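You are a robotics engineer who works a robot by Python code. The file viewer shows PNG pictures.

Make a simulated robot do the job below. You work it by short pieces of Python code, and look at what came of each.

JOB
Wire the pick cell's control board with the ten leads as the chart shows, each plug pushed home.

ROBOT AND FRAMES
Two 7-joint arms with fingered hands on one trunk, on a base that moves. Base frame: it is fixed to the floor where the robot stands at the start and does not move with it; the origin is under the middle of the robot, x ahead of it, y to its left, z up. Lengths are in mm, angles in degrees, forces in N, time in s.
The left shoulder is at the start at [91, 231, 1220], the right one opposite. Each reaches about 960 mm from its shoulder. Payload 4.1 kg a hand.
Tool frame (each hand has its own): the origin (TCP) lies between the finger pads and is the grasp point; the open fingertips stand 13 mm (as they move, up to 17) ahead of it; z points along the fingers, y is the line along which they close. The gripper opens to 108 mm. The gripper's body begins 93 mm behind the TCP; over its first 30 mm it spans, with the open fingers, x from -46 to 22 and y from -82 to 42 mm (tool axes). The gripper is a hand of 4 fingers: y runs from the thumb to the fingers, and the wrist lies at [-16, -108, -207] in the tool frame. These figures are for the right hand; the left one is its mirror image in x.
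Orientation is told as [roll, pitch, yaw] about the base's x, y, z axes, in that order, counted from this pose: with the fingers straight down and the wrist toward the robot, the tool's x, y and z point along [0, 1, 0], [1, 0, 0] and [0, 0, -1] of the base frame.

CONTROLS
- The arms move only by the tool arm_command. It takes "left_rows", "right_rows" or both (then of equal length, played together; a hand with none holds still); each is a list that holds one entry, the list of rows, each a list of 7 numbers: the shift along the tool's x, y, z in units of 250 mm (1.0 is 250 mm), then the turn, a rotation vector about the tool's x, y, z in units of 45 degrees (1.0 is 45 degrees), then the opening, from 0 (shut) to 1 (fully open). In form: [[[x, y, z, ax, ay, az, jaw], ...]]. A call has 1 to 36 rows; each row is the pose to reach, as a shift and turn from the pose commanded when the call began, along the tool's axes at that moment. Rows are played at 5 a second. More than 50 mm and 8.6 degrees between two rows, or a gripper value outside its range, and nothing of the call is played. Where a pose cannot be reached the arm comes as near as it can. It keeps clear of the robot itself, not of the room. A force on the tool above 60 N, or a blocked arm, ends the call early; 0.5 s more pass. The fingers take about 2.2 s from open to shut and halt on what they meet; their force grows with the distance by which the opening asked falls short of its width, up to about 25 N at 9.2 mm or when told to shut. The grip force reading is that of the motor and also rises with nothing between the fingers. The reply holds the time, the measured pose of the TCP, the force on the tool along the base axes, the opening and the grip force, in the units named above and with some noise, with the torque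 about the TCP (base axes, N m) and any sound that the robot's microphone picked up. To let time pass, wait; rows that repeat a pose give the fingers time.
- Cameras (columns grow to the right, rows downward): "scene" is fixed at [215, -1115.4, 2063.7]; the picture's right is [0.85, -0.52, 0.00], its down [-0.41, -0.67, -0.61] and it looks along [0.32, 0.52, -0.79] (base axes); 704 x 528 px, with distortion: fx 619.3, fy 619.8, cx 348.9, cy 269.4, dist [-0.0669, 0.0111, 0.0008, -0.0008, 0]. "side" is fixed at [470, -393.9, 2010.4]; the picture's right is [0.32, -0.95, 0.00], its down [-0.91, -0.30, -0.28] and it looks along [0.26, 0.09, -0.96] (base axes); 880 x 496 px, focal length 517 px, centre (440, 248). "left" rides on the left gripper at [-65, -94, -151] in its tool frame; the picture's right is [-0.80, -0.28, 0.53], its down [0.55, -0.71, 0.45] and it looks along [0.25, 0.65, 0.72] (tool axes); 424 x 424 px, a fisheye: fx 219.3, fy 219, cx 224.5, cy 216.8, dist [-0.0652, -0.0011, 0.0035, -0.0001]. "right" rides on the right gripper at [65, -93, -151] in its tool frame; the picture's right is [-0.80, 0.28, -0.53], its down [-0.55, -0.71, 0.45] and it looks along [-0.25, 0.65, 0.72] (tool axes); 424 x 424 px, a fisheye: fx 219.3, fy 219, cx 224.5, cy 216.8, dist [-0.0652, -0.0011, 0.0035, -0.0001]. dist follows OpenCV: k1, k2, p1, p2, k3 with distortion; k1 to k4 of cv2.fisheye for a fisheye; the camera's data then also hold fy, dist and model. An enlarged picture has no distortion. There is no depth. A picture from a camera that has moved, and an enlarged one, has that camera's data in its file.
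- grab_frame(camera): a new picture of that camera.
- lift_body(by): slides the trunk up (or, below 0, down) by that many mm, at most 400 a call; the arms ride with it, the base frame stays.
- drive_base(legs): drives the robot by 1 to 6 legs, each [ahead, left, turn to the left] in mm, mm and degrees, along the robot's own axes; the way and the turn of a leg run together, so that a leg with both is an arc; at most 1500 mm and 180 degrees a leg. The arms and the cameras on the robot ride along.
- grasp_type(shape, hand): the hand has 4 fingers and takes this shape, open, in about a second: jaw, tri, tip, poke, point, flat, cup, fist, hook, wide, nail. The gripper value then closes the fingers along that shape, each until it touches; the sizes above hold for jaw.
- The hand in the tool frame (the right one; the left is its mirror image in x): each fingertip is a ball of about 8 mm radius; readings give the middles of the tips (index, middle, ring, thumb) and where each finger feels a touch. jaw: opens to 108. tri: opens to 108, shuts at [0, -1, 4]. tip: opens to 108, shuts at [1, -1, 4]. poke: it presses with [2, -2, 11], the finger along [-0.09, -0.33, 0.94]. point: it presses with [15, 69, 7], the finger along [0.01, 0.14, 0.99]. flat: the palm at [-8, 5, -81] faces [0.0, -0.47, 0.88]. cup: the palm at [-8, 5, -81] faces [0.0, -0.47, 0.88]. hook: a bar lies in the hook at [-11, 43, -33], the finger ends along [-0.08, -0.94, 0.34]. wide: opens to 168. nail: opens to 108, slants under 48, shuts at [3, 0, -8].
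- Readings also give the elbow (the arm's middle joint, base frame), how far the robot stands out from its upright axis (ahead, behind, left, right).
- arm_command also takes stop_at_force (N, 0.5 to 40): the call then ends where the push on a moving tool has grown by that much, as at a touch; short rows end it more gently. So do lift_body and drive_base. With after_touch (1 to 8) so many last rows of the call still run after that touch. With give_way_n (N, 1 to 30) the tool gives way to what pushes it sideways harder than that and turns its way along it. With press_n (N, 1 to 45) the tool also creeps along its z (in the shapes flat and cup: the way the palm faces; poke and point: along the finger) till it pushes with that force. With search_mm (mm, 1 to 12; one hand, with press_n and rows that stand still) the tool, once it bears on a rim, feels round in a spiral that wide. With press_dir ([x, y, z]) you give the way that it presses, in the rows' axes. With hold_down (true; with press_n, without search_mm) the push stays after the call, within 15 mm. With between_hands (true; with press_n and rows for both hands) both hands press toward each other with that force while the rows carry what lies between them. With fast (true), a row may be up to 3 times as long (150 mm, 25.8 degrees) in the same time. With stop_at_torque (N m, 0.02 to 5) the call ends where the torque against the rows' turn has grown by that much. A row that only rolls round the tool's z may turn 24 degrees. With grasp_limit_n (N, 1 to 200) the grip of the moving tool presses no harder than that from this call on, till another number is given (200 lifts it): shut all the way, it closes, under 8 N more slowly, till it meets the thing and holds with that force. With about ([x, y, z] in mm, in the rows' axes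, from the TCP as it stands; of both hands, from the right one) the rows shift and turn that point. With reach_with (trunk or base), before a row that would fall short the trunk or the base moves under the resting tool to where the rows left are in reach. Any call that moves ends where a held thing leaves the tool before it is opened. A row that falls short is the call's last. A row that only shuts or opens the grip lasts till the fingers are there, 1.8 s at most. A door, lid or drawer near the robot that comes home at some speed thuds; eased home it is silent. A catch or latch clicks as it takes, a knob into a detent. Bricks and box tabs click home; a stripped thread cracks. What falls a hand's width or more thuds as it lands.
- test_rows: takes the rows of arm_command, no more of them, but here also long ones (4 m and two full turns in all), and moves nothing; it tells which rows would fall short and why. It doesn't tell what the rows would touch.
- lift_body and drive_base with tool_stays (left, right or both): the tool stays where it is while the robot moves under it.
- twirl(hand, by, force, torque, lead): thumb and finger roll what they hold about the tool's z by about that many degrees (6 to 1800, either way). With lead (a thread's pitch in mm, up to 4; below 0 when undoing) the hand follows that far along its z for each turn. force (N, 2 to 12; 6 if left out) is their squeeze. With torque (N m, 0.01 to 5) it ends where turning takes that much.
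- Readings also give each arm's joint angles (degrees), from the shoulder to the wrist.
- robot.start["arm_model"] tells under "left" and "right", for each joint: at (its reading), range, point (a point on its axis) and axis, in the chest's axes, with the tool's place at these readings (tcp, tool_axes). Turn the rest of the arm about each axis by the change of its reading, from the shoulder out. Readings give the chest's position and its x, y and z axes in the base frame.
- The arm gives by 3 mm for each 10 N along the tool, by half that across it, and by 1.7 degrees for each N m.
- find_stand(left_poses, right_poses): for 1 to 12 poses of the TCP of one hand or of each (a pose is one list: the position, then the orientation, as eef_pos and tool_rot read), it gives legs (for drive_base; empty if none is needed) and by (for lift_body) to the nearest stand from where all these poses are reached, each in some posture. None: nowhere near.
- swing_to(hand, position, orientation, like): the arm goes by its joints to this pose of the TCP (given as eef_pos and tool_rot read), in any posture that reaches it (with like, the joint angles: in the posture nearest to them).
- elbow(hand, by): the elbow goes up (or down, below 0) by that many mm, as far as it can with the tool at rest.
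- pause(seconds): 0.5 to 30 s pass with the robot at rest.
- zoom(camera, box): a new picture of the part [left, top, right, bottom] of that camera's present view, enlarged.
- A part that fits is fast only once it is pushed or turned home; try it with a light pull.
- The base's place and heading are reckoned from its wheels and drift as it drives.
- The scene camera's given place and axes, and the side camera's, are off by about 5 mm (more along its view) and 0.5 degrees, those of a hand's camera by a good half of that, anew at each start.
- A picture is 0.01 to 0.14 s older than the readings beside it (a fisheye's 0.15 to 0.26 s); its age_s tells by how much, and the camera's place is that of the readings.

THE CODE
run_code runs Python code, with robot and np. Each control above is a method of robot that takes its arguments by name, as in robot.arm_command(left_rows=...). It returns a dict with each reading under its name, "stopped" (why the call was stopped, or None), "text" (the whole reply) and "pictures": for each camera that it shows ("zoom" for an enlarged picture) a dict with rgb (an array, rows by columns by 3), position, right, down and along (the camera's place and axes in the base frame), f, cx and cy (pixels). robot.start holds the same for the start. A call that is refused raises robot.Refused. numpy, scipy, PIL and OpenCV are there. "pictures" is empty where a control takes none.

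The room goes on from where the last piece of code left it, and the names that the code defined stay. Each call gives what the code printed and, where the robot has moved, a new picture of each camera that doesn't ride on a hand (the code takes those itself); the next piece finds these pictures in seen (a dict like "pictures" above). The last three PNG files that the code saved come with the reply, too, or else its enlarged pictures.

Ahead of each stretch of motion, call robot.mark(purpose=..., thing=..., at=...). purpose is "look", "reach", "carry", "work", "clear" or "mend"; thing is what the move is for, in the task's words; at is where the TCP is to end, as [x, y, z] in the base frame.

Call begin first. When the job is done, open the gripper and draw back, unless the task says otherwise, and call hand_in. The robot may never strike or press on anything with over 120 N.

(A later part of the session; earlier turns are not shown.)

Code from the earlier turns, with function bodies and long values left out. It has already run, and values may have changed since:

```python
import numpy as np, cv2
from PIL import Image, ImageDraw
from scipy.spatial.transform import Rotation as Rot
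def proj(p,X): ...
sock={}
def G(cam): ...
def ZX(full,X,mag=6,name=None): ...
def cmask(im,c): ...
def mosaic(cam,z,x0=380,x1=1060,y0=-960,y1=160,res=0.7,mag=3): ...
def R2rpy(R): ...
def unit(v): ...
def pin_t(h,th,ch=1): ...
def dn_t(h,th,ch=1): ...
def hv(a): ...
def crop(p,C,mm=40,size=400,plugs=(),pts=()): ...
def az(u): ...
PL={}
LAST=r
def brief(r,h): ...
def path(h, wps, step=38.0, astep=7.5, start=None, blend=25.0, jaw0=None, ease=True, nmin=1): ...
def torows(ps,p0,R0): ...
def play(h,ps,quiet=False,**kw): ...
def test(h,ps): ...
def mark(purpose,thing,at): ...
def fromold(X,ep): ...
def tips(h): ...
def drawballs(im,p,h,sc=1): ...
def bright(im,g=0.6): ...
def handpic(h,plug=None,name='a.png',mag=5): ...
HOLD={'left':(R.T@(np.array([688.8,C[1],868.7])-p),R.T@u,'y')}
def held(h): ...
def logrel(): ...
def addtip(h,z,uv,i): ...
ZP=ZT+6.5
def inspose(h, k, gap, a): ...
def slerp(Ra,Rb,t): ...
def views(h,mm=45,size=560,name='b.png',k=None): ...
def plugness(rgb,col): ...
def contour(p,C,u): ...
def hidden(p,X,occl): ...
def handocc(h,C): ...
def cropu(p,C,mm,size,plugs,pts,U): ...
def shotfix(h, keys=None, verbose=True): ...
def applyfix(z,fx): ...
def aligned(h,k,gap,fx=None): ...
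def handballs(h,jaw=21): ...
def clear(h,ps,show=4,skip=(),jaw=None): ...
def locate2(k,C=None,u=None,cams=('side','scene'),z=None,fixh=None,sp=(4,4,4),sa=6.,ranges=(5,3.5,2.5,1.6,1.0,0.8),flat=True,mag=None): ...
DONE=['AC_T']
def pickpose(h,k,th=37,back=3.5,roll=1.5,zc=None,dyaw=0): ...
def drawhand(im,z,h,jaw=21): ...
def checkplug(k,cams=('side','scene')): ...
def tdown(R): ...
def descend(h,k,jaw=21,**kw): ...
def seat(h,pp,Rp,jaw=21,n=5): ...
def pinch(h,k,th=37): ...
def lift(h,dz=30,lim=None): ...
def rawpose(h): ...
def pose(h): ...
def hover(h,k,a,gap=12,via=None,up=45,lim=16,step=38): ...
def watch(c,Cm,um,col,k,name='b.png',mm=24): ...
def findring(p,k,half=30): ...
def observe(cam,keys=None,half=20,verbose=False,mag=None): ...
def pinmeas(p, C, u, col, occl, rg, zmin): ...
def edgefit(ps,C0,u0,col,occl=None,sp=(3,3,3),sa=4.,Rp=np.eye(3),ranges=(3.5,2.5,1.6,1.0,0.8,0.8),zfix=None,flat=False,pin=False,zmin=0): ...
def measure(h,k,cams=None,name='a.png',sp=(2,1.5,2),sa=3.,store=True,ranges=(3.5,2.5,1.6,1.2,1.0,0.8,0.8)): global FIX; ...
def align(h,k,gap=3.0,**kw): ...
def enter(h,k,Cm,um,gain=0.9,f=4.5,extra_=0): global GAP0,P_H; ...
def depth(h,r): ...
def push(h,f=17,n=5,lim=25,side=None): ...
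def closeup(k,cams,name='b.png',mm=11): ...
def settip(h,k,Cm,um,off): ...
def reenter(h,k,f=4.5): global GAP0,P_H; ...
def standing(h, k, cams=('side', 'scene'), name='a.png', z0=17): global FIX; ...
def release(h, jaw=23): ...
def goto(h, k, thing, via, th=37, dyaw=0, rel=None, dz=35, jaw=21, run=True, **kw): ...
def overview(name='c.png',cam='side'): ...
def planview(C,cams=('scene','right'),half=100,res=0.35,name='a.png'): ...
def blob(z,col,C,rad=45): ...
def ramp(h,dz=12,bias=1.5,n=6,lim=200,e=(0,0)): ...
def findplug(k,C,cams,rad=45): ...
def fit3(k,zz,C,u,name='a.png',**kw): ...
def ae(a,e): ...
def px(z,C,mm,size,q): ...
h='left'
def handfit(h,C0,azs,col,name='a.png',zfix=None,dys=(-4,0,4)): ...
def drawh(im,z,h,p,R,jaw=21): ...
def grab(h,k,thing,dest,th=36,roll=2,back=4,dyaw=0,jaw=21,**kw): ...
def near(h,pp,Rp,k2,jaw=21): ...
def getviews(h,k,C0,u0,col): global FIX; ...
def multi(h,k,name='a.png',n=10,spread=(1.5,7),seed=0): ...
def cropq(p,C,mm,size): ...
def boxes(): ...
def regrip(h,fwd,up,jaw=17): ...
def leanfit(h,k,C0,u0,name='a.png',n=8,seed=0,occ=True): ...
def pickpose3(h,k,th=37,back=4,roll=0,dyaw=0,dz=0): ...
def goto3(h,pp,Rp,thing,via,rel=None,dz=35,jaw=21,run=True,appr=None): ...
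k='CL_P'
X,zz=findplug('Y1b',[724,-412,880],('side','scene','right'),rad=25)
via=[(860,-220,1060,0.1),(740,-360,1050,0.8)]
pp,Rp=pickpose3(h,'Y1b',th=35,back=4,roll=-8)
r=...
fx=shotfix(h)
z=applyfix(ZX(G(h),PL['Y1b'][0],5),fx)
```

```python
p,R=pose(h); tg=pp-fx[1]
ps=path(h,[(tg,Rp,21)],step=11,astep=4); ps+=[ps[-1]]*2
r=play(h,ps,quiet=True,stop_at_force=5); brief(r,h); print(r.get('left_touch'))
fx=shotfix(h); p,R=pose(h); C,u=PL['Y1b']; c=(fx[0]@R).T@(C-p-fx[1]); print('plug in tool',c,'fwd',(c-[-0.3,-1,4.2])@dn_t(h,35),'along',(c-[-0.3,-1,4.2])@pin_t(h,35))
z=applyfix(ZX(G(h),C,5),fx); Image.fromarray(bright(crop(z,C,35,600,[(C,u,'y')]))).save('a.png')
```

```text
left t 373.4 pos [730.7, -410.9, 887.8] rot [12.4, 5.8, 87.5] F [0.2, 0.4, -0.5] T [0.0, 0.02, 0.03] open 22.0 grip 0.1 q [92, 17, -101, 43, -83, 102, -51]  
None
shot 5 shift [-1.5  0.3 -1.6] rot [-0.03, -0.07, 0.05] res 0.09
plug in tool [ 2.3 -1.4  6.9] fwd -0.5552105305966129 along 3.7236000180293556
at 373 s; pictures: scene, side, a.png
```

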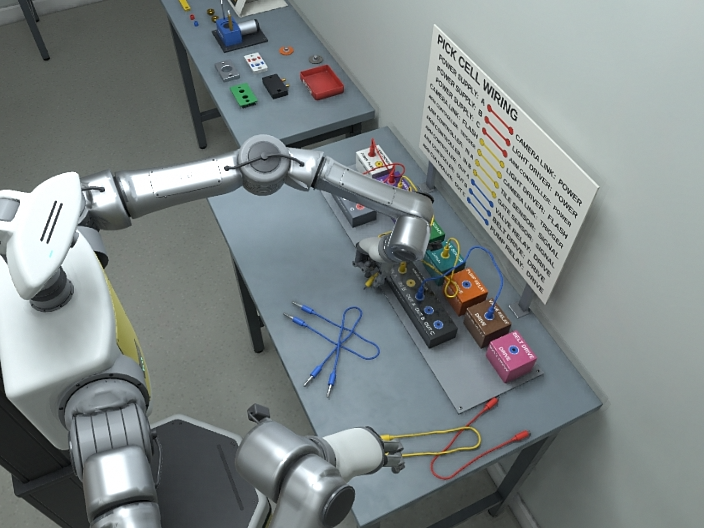

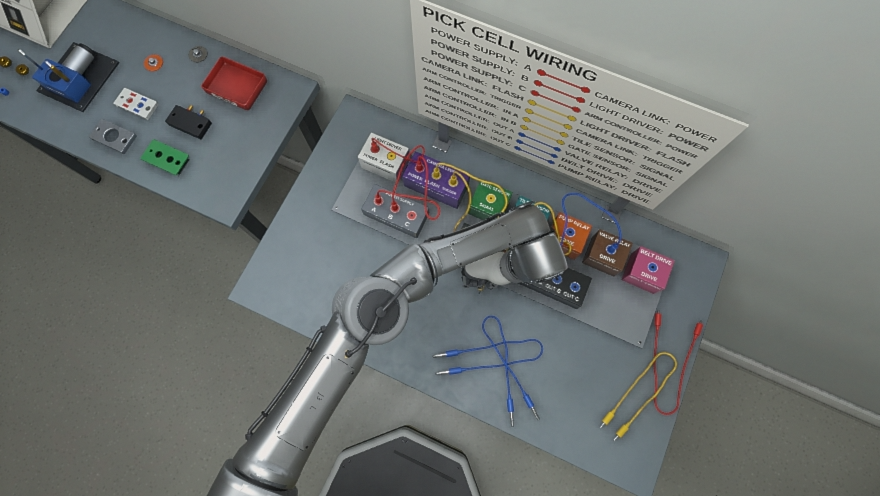

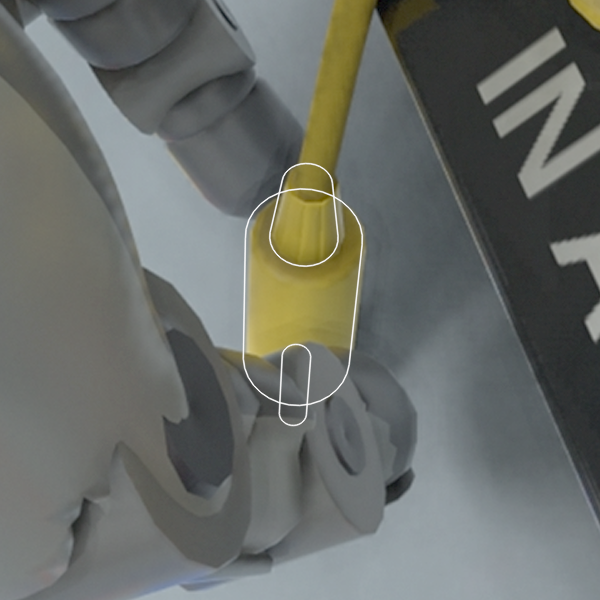

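```python
p,R=pose(h)
r=play(h,[(p,R,0)]*2,quiet=True,grasp_limit_n=8); brief(r,h); print(r.get('left_touch'),r['left_fingertips'])
HOLD[h]=(np.array([2.0,-2.0,7.0]),pin_t(h,35),'y'); k='LD_F'
mark('carry','yellow lead, second plug to LIGHT DRIVER FLASH',sock[k]+[0,0,45]); lift(h,14,lim=20); handpic(h,held(h));
for a in (-10,0,10,20,30):
    ph,Rh=inspose(h,k,-14,a); print(a,end=' '); clear(h,(ph,Rh,13),skip=('mLD',))
mosaic('side',ZP).save('c.png')
```

```text
left t 375.1 pos [730.7, -410.9, 887.8] rot [12.4, 5.8, 87.5] F [0.2, 1.8, -0.3] T [-0.02, 0.04, 0.01] open 10.0 grip 8.2 q [92, 17, -101, 43, -83, 102, -51]  
[[-2.2, 6.3, 4.7], None, None, [-0.9, -7.0, 4.4]] [[-2.1, 11.5, 3.6], [8.5, -4.7, -59.7], [26.8, -6.3, -67.2], [0.4, -12.7, 3.4]]
left t 376.6 pos [731.1, -412.4, 901.0] rot [12.4, 5.8, 87.6] F [0.0, -1.2, -0.3] T [-0.01, 0.01, 0.01] open 8.0 grip 19.4 q [93, 18, -100, 43, -83, 103, -51]  
 touch [[-2.1, 6.2, 4.5], None, None, [-1.5, -7.1, 2.5]] tips [[-1.4, 9.4, 3.9], [-1.7, -12.2, 3.9]]
-10 clear: index/sleeveLD_P 2@0, index/plugLD_P 3@0, itip/plugLD_P 13@0, itip/sleeveLD_P 15@0
0 clear: index/plugLD_P 5@0, index/sleeveLD_P 7@0, itip/plugLD_P 13@0, itip/sleeveLD_P 15@0
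10 clear: index/plugLD_P 8@0, index/sleeveLD_P 11@0, itip/plugLD_P 13@0, itip/sleeveLD_P 16@0
20 clear: index/plugLD_P 12@0, itip/plugLD_P 14@0, index/sleeveLD_P 16@0, itip/sleeveLD_P 17@0
30 clear: thumb/sleeveCL_P 15@0, itip/plugLD_P 16@0, index/plugLD_P 17@0, itip/sleeveLD_P 19@0
at 377 s; pictures: scene, side, a.png, c.png
```

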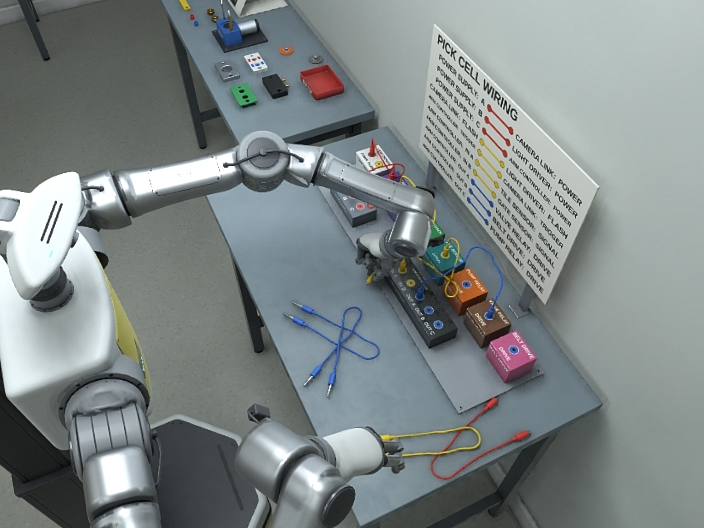

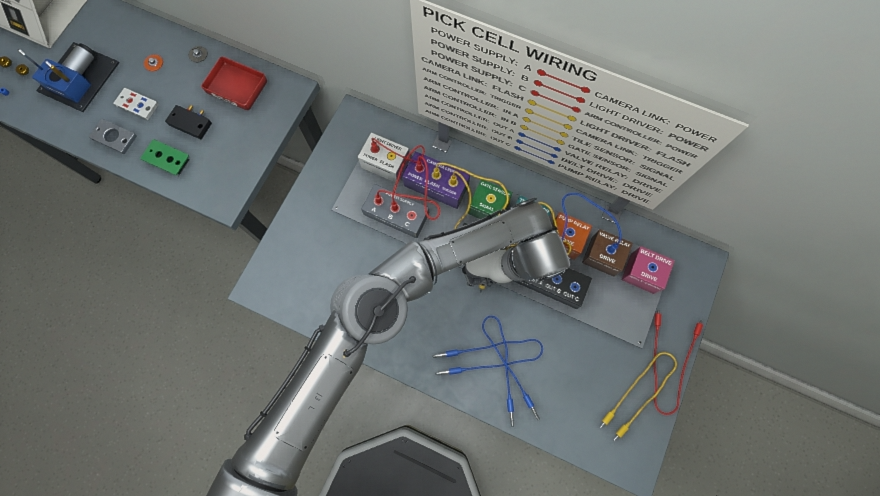

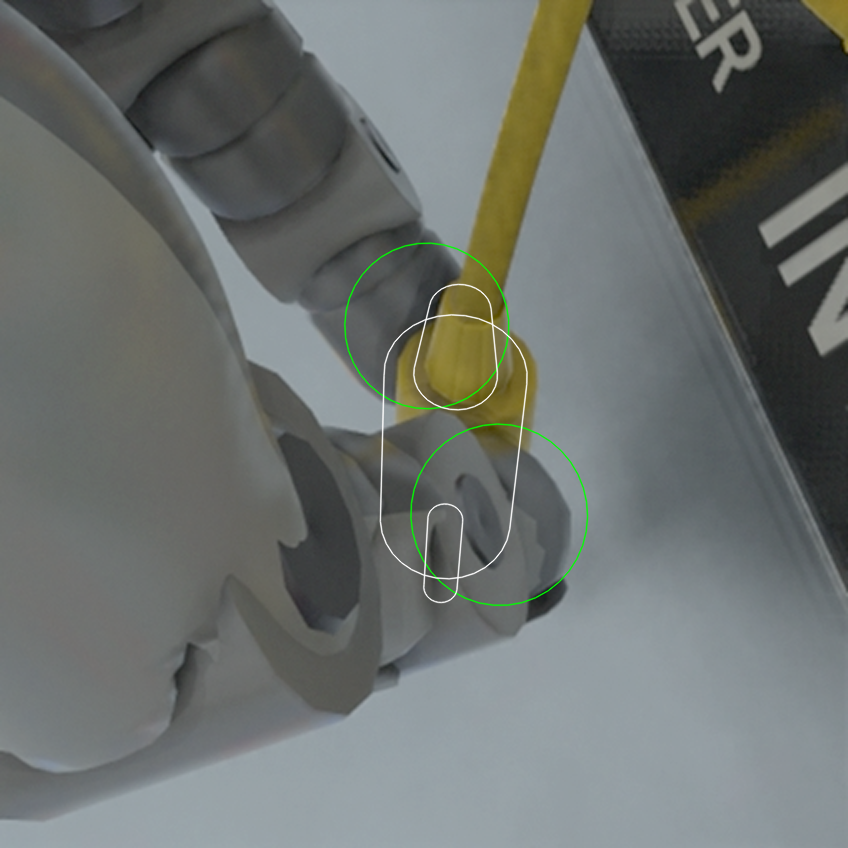

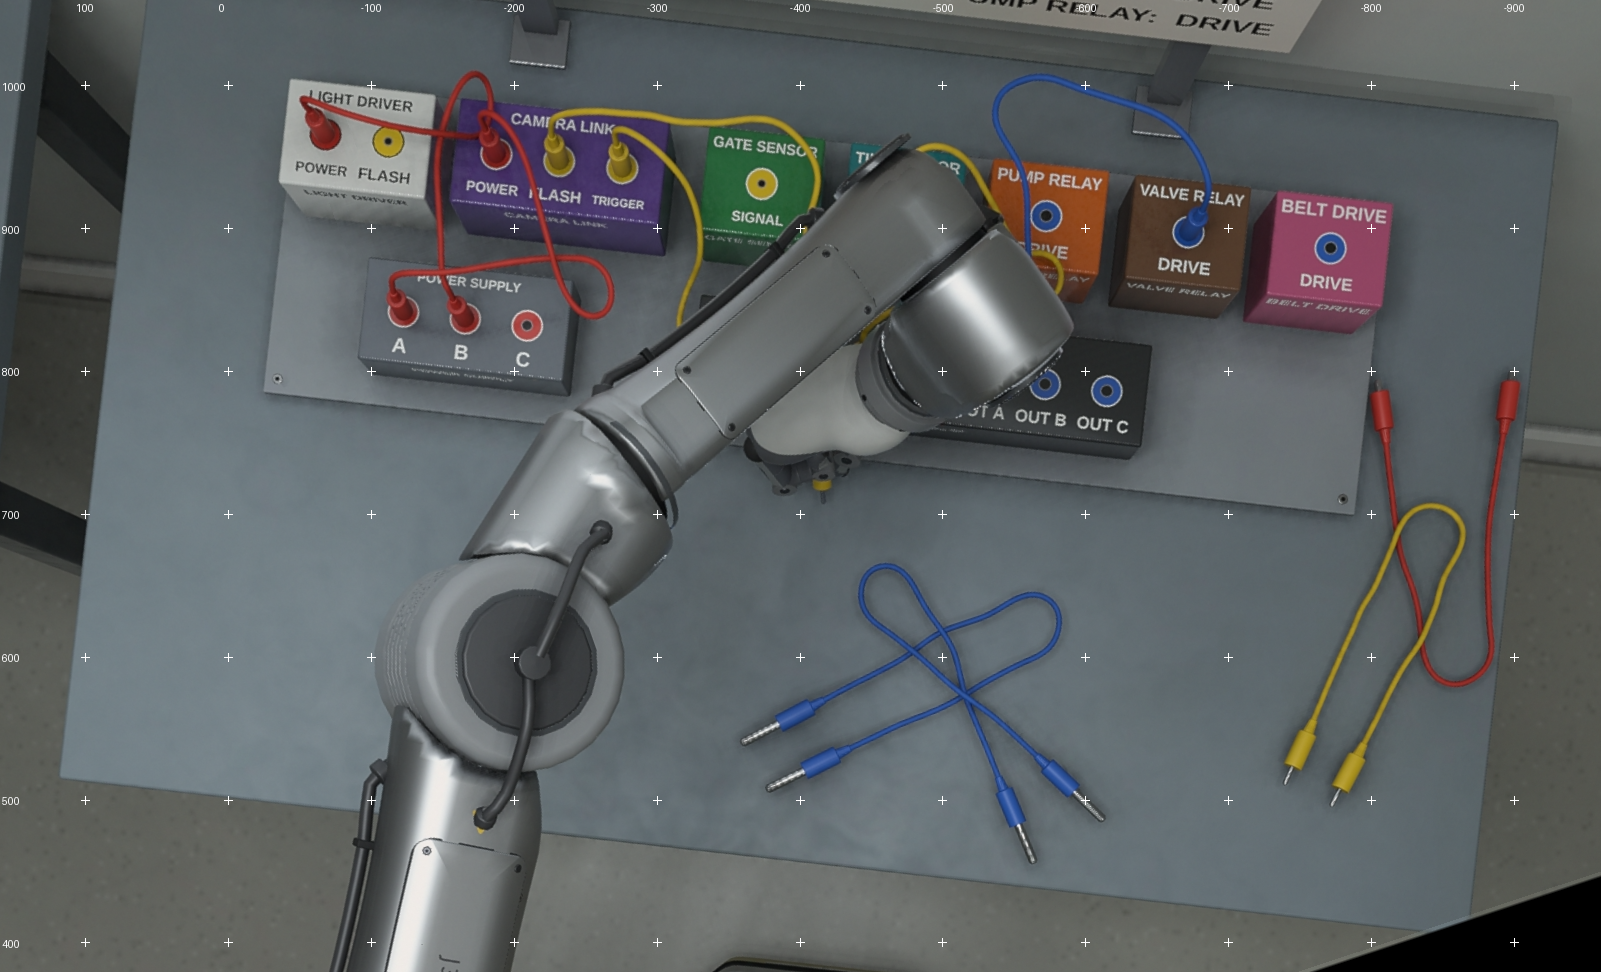

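```python
QS=[cropq(ZX(G(c),sock['LD_F']+[0,0,25],6),sock['LD_F']+[0,0,25],70,700) for c in('side','scene')]
def cordpts(Q,col,box,res=1.5,thr=0.5):
    # points that look like cord in all views (a coarse visual hull)
    g=np.stack(np.meshgrid(*[np.arange(a,b,res) for a,b in box],indexing='ij'),-1).reshape(-1,3); ok=np.ones(len(g),bool)
    for q in Q:
        m=cv2.erode(cmask(q['rgb'],col).astype(np.uint8),np.ones((5,5),np.uint8)); uv=np.int32(proj(q,g)); ins=(uv>=0).all(1)&(uv[:,0]<m.shape[1])&(uv[:,1]<m.shape[0]); uv[~ins]=0
        ok&=ins&(m[uv[:,1],uv[:,0]]>0)
    return g[ok]
S=sock['LD_F']; P=cordpts(QS,'r',[(S[0]-30,S[0]+35),(S[1]-45,S[1]+25),(S[2]+2,S[2]+70)],1.0)-S
for y in range(-45,25,7):
    m=(P[:,1]>=y)&(P[:,1]<y+3)
    if m.any(): print(y,P[m].mean(0),P[m].std(0),m.sum())
Image.fromarray(np.hstack([q['rgb'] for q in QS])).save('a.png')
```

```text
-45 [ -1.4 -44.   28.1] [12.1  0.8 14.1] 770
-38 [ -8.  -37.1  30.3] [ 9.5  0.8 17.3] 471
-31 [-10.1 -30.   40.1] [ 6.6  0.8 15.3] 321
-24 [ -9.8 -23.   42. ] [ 7.1  0.8 17. ] 316
-17 [ -9.  -16.1  43.7] [ 7.   0.8 17.6] 277
-10 [-9.3 -9.  48.4] [ 5.2  0.8 12.8] 297
-3 [-6.9 -2.  46.9] [ 5.5  0.8 13.8] 320
4 [-4.3  5.  45.2] [ 5.8  0.8 14.8] 352
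11 [-1.7 12.  43.4] [ 6.2  0.8 16.1] 390
18 [-2.2 19.1 43. ] [ 9.   0.8 16. ] 554
at 377 s; pictures: a.png
```

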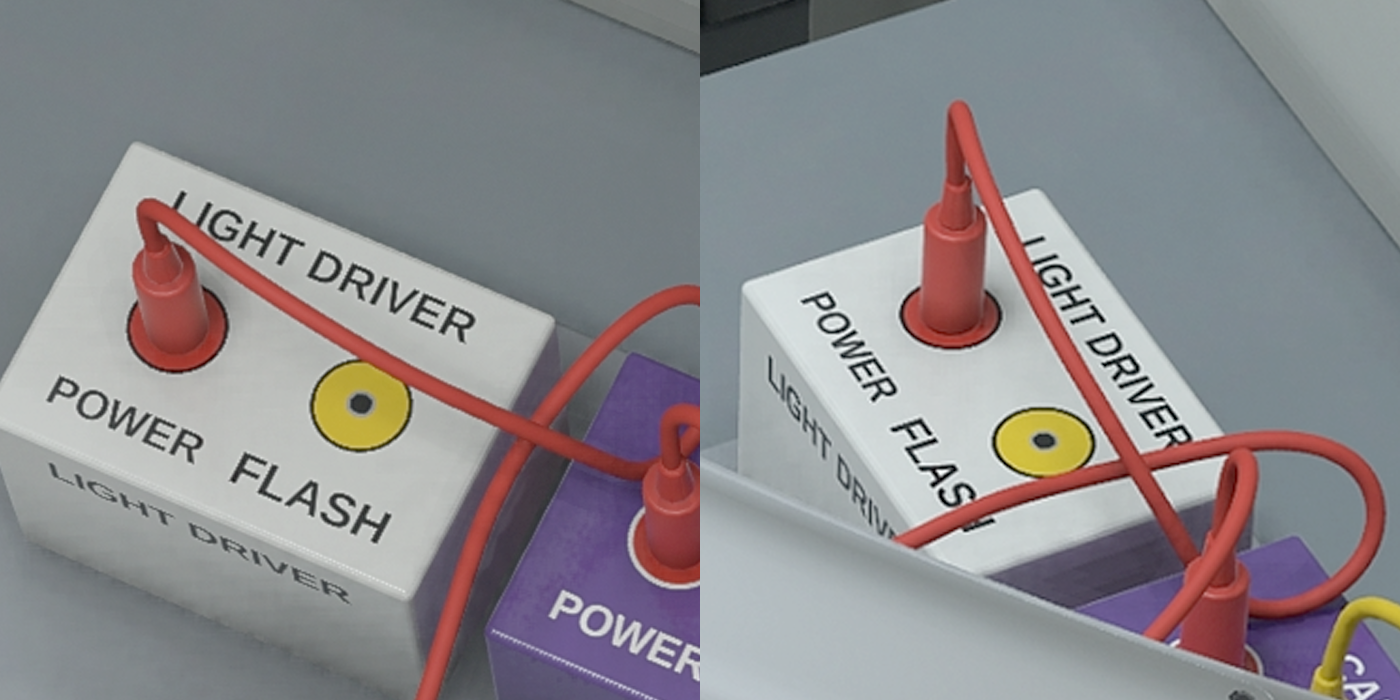

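```python
HOLD[h]=(np.array([1.0,-2.3,7.5]),pin_t(h,36),'y')
p,R=pose(h); ph,Rh=inspose(h,k,9,5); fw=hv(5)
w=[(np.array([755,-415,1010.]),slerp(R,Rh,0.15),0),(np.array([860,-400,1125.]),slerp(R,Rh,0.45),0),(np.array([895,-230,1115.]),slerp(R,Rh,0.85),0),(ph-fw*27+[0,0,60],Rh,0),(ph-fw*25+[0,0,1],Rh,0)]
ps=path(h,w,step=34); ps+=path(h,[(ph,Rh,0)],start=ps[-1][:2],step=8); ps+=[ps[-1]]*2; clear(h,ps); t=test(h,ps); print(len(ps))
if 'every row' in t['text']:
    r=play(h,ps,quiet=True,grasp_limit_n=14); brief(r,h); print(r.get('left_touch'),r['left_fingertips'])
    Cm,um=multi(h,k,n=6,spread=(1.2,5))
```

```text
clear: itip/sleeveLD_P 15@25, index/sleeveLD_P 16@25, itip/plugLD_P 17@25, index/plugLD_P 22@25
test: every row is in reach
left fingertips at the last pose, as now bent (base frame): [[934.0, -116.0, 968.0], [888.0, -133.0, 1016.0], [868.0, -137.0, 1011.0], [935.0, -138.0, 968.0]]
28
left t 382.7 pos [931.8, -127.0, 971.1] rot [-36.2, 0.2, 94.9] F [-0.6, -0.5, 0.2] T [0.02, 0.0, 0.01] open 8.8 grip 13.8 q [96, 43, -113, 55, -110, 73, -26]  
[[-2.0, 6.2, 3.5], None, None, [-1.1, -7.1, 3.7]] [[-1.4, 9.4, 3.9], [8.3, -2.5, -61.9], [28.0, -4.9, -71.4], [-0.1, -11.4, 3.2]]
no sockets seen
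68 tool [ 0.4 -2.7  6.4] tip [-0.1 -0.8 10.3] lean [0.7 2. ] {'n': [17, 0, 5, 17], 'pin': [0, 0, 1, 1], 'rms': 0.19, 'tipsd': [0.82, 0.94, 0.38]}
57 tool [ 0.8 -2.1  7.5] tip [-0.1 -0.6  9.2] lean [0.4 1.1] {'n': [19, 0, 5, 4], 'pin': [0, 0, 1, 1], 'rms': 0.13, 'tipsd': [0.82, 0.94, 0.97]}
56 tool [ 0.8 -2.2  7.3] tip [-0.2 -0.8  9.3] lean [0.3 1. ] {'n': [18, 0, 5, 4], 'pin': [0, 0, 1, 1], 'rms': 0.12, 'tipsd': [0.82, 0.93, 0.96]}
52 tool [ 0.1 -2.5  6.4] tip [ 0.6  0.1 10.5] lean [1.6 3.6] {'n': [17, 0, 2, 4], 'pin': [0, 0, 1, 1], 'rms': 0.1, 'tipsd': [1.06, 1.25, 1.75]}
at 383 s; pictures: scene, side, a.png
```

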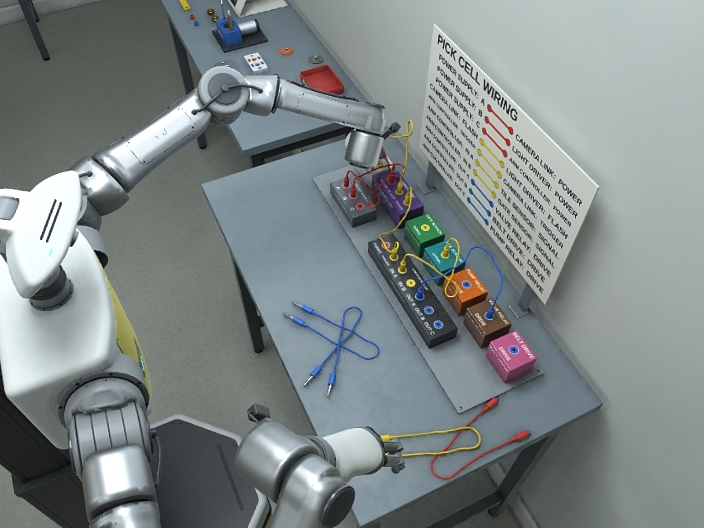

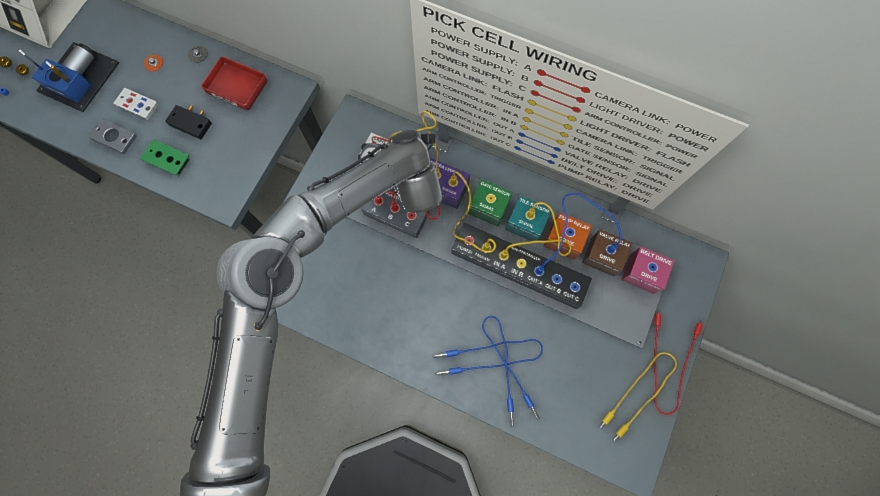

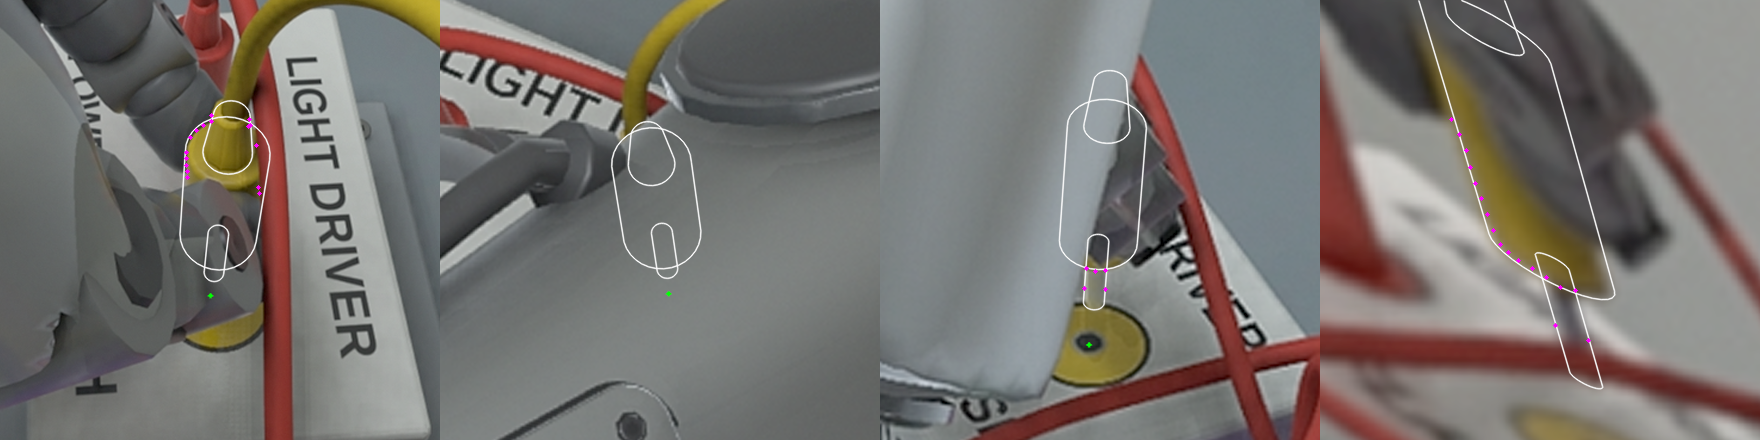

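```python
import inspect
mark('carry','yellow lead CL_F-LD_F, second plug',sock[k]+[0,0,30])
pa,Ra=aligned(h,k,3.0); print(pa,pose(h)[0], np.degrees(Rot.from_matrix(Ra@pose(h)[1].T).as_rotvec()))
ps=path(h,[(pa,Ra,0)],step=6,astep=2.5); ps+=[ps[-1]]*2
r=play(h,ps,quiet=True); brief(r,h)
Cm,um=multi(h,k,n=6,spread=(1.0,3))
closeup(k,('scene','right'))
```

```text
[ 931.4 -124.5  963.1] [ 930.9 -126.5  970.4] [-2.   0.7 -0. ]
left t 384.0 pos [934.0, -124.6, 963.2] rot [-35.1, 2.1, 94.9] F [-1.3, 0.0, 0.0] T [0.0, 0.01, -0.01] open 8.8 grip 14.2 q [95, 43, -112, 54, -108, 72, -28]  
no sockets seen
57 tool [ 0.5 -3.   6. ] tip [ 0.3 -0.8  3.2] lean [-1.4 -0.5] {'n': [15, 0, 10, 11], 'pin': [0, 0, 1, 0], 'rms': 0.2, 'tipsd': [0.56, 0.66, 0.37]}
56 tool [ 0.5 -3.2  5.8] tip [ 0.1 -1.   3.3] lean [-1.5 -0.6] {'n': [15, 0, 10, 9], 'pin': [0, 0, 1, 0], 'rms': 0.18, 'tipsd': [0.55, 0.65, 0.37]}
55 tool [ 0.5 -3.1  5.8] tip [ 0.1 -1.   3.3] lean [-1.6 -0.6] {'n': [15, 0, 10, 8], 'pin': [0, 0, 1, 0], 'rms': 0.17, 'tipsd': [0.56, 0.67, 0.38]}
52 tool [ 0.4 -3.   6. ] tip [ 0.2 -0.9  3.2] lean [-1.7 -0.8] {'n': [15, 0, 10, 5], 'pin': [0, 0, 1, 0], 'rms': 0.16, 'tipsd': [0.63, 0.76, 0.52]}
at 384 s; pictures: scene, side, a.png, b.png
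```

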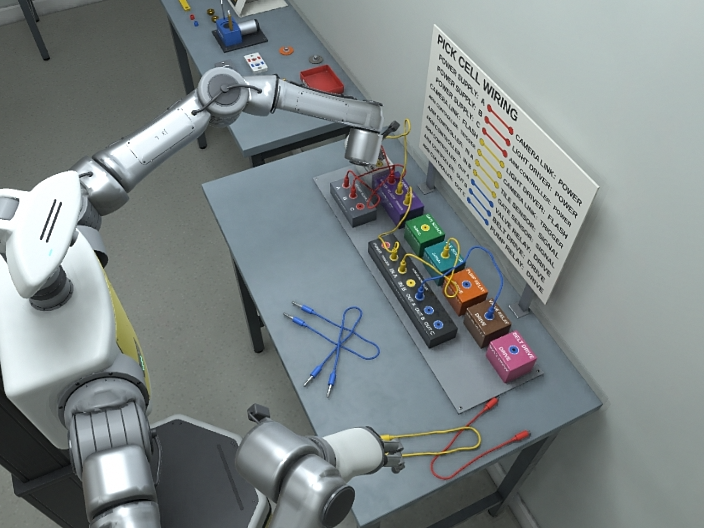

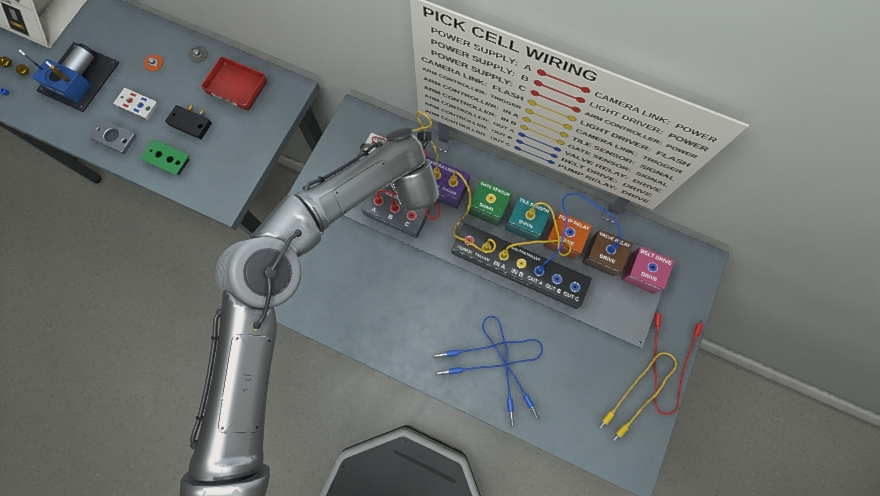

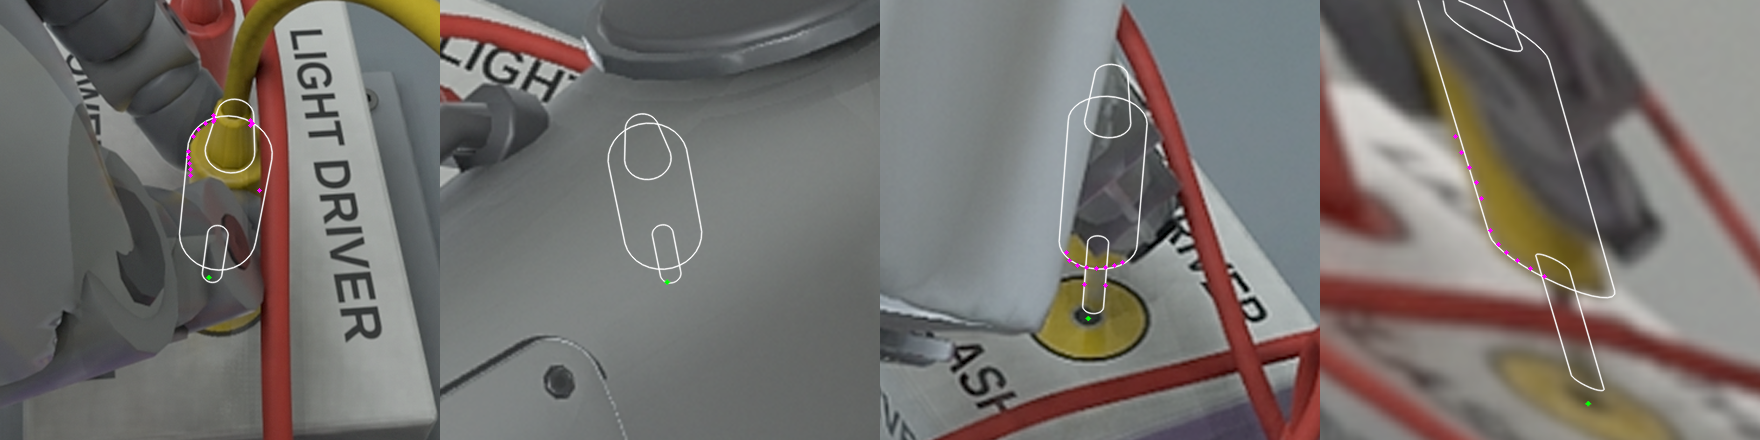

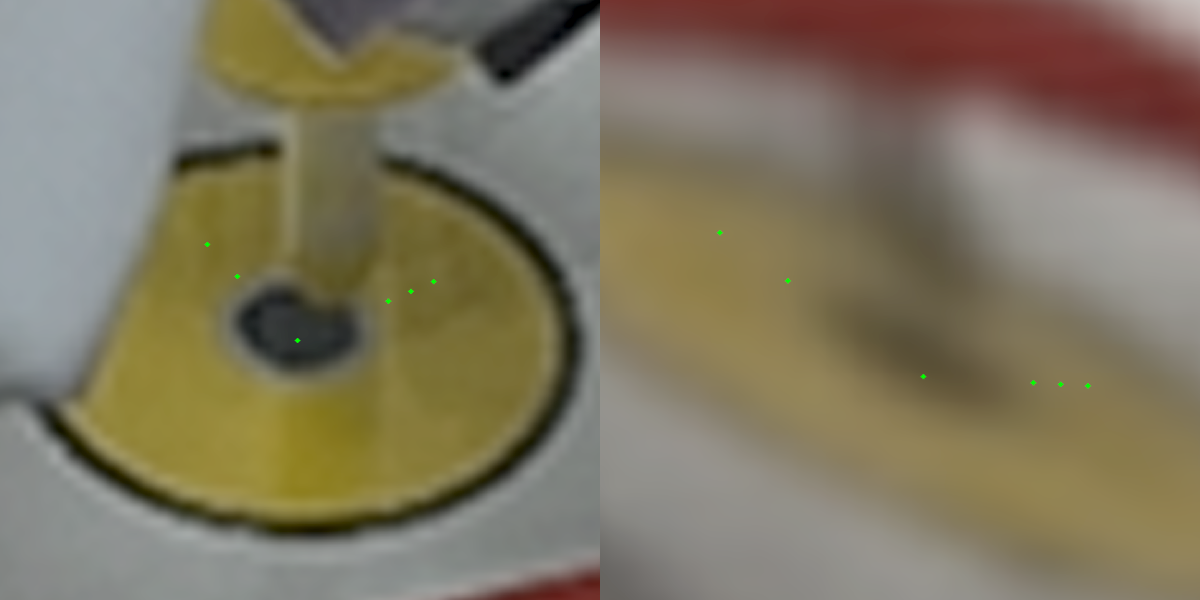

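```python
Cm2=Cm+np.array([0.4,-0.3,0])
mark('work','yellow lead CL_F-LD_F, plug into LIGHT DRIVER FLASH',pose(h)[0]+[0,0,-17])
r=enter(h,k,Cm2,um,gain=0.9); dp=depth(h,r); print(dp)
closeup(k,('scene','right'))
```

```text
left t 386.6 pos [932.2, -124.1, 954.2] rot [-35.1, 2.1, 94.9] F [-1.1, 0.5, -2.1] T [0.0, 0.01, 0.0] open 8.8 grip 13.6 q [94, 43, -112, 54, -109, 71, -27] STOP stopped in row 11 (left hand): the force on the tool changed by as much as was asked; the commanded pose now lies on the row's line, as far along as the tool got
 depth by arm 5.1 shift [-1.5  1. ] touch [[-1.8, 6.2, 4.0], None, None, [-2.2, -6.4, 3.8]] heard None mean None
 depth by arm 5.1 shift [-1.5  1. ] touch [[-1.8, 6.2, 4.0], None, None, [-2.2, -6.4, 3.8]] heard None mean None
5.119637289984439
at 387 s; pictures: scene, side, b.png
```

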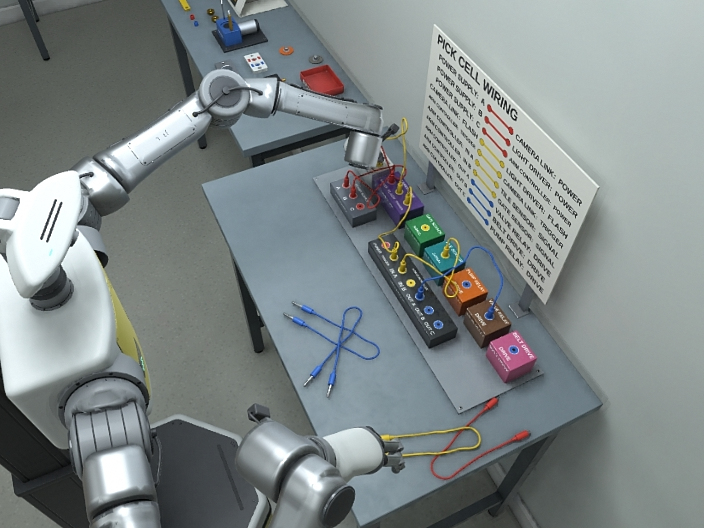

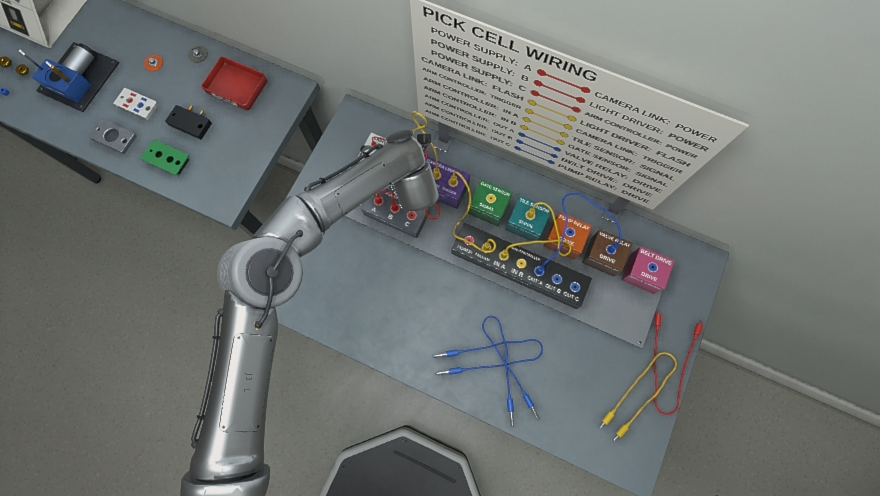

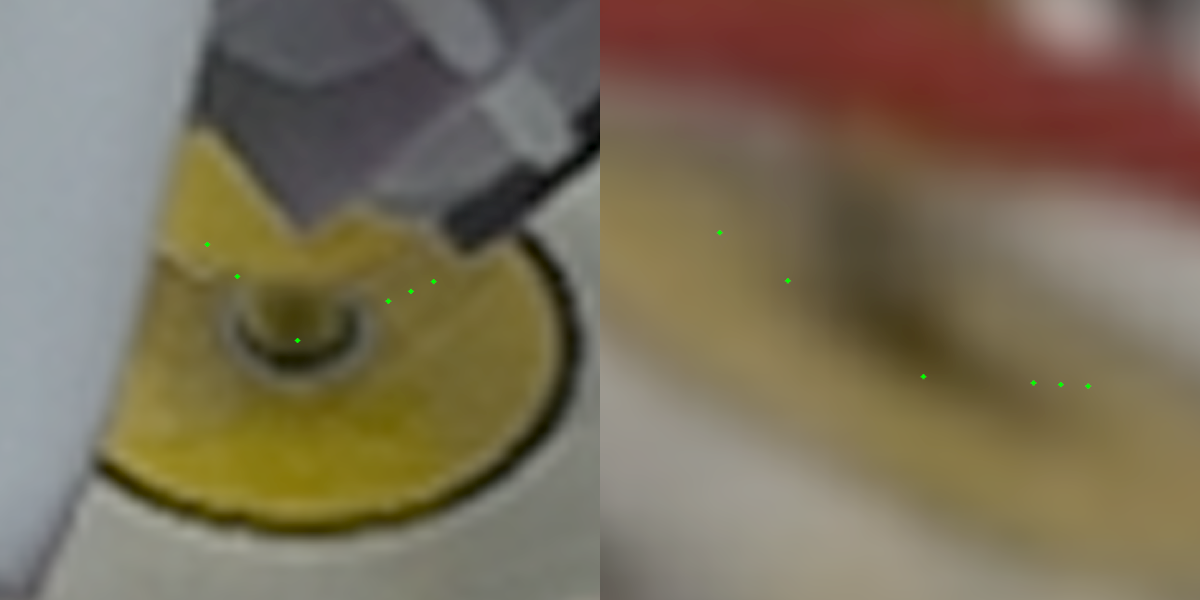

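```python
p,R=pose(h); f=np.array(LAST[h+'_fingertips']); m=(f[0]+f[3])/2; c=HOLD[h][0]; d=R@(c-m); fw=unit(R[:,2]*[1,1,0]); print('fwd',d@fw,'up',d[2])
r=ramp(h,11,0.4)
handpic(h,held(h))
closeup(k,('scene','right'))
```

```text
fwd 0.5111382632003344 up -2.6390318552046486
left t 388.6 pos [931.8, -124.0, 949.8] rot [-35.5, 2.0, 95.0] F [-1.9, -0.3, 12.4] T [0.01, -0.06, -0.02] open 5.7 grip 25.2 q [94, 42, -112, 54, -109, 71, -27]  
 depth by arm 10.3 shift [-2.5  0. ] touch [[-3.7, 4.6, 4.2], None, None, [-3.2, -7.4, 3.4]] heard None mean None
at 389 s; pictures: scene, side, a.png, b.png
```

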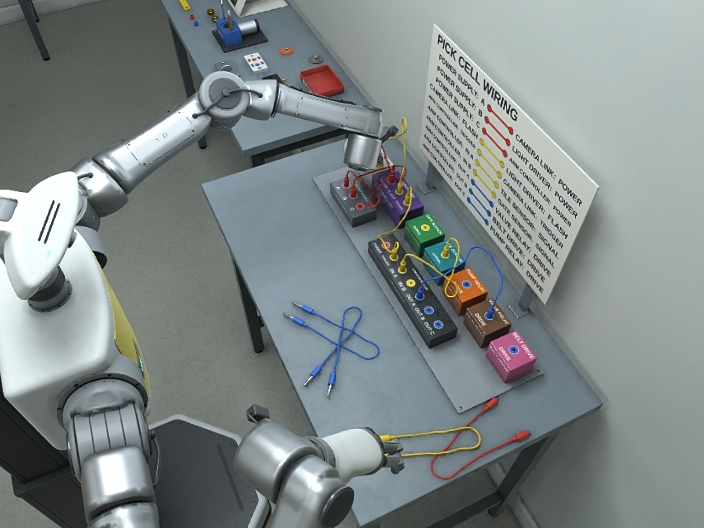

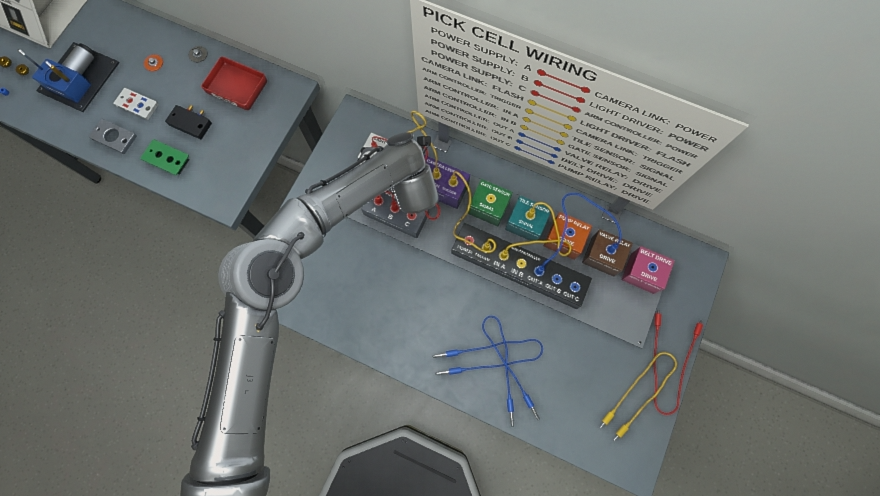

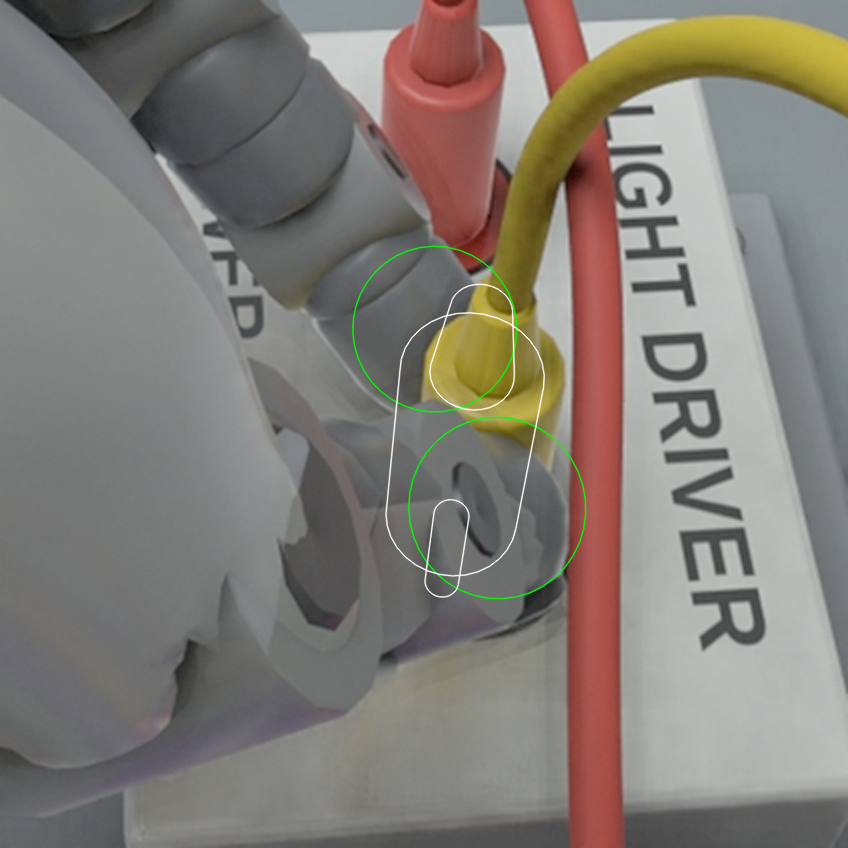

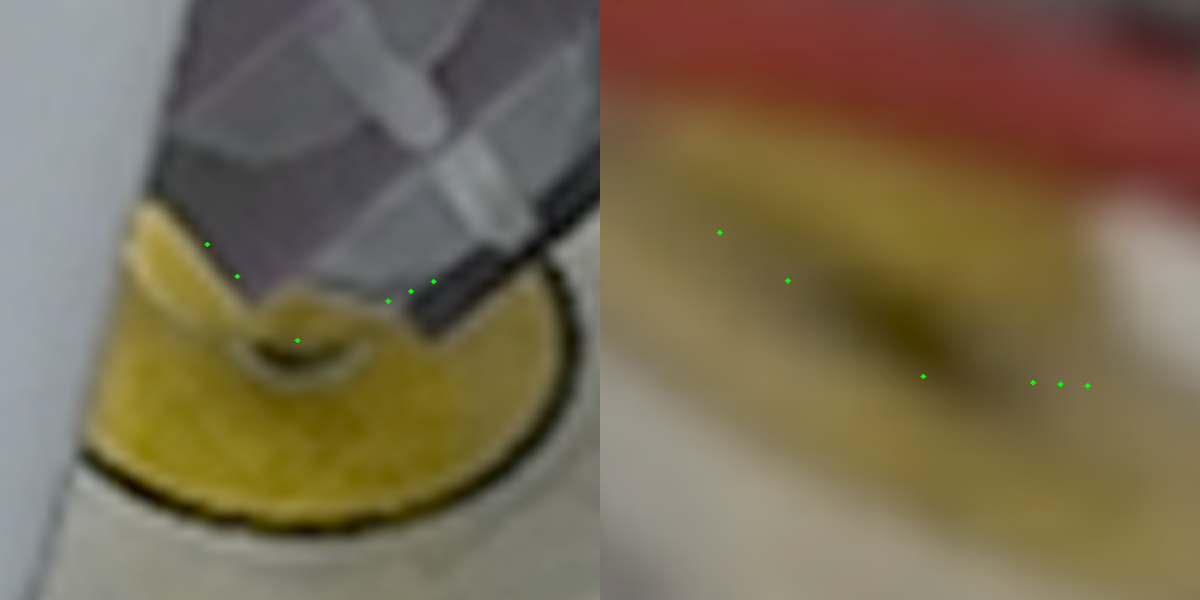

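```python
C,d=standing(h,k,cams=('scene',),z0=18.5); print(LAST[h+'_fingertips'])
```

```text
no sockets seen
gap under shoulder 3.4 off [ 0.6 -0.4] | plug from pinch: forward 1.8 side -1.1 up -3.3 [21, 4]
[[-1.8, 9.0, 4.5], [8.4, -2.1, -64.6], [28.0, -4.9, -71.4], [-2.0, -11.9, 3.2]]
at 389 s; pictures: a.png
```

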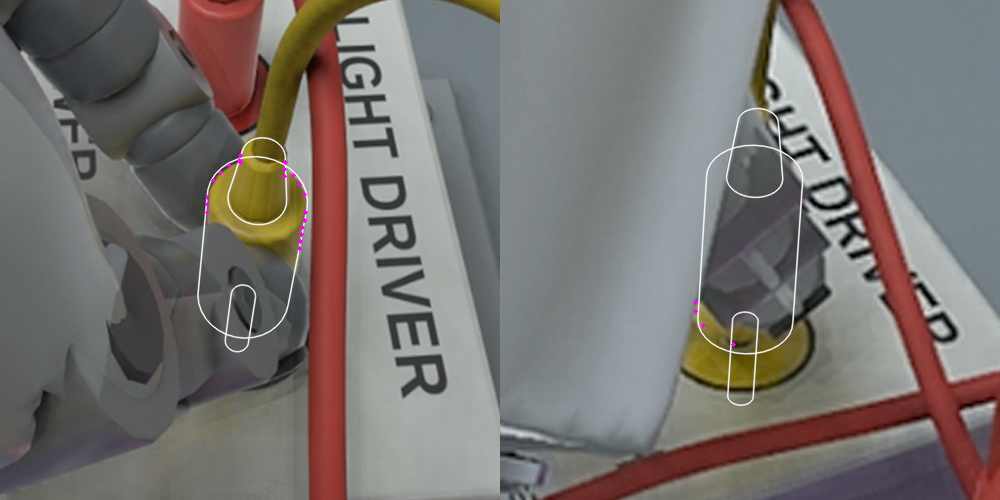

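```python
r=ramp(h,10.5,1.4,6)
print(LAST[h+'_fingertips'])
handpic(h,held(h))
closeup(k,('scene','right'))
```

```text
left t 390.4 pos [931.0, -123.6, 944.5] rot [-35.8, 2.1, 95.0] F [-6.8, -1.5, 21.3] T [0.04, -0.12, 0.0] open 5.7 grip 25.3 q [93, 42, -112, 53, -110, 70, -26]  
 depth by arm 15.4 shift [-2.6  1.2] touch [[-2.9, 5.0, 4.5], None, None, [-3.0, -7.3, 3.9]] heard snap mean None
[[-1.8, 9.0, 4.5], [8.4, -2.1, -64.6], [28.0, -4.9, -71.4], [-1.5, -11.3, 3.0]]
at 390 s; pictures: scene, side, a.png, b.png
```

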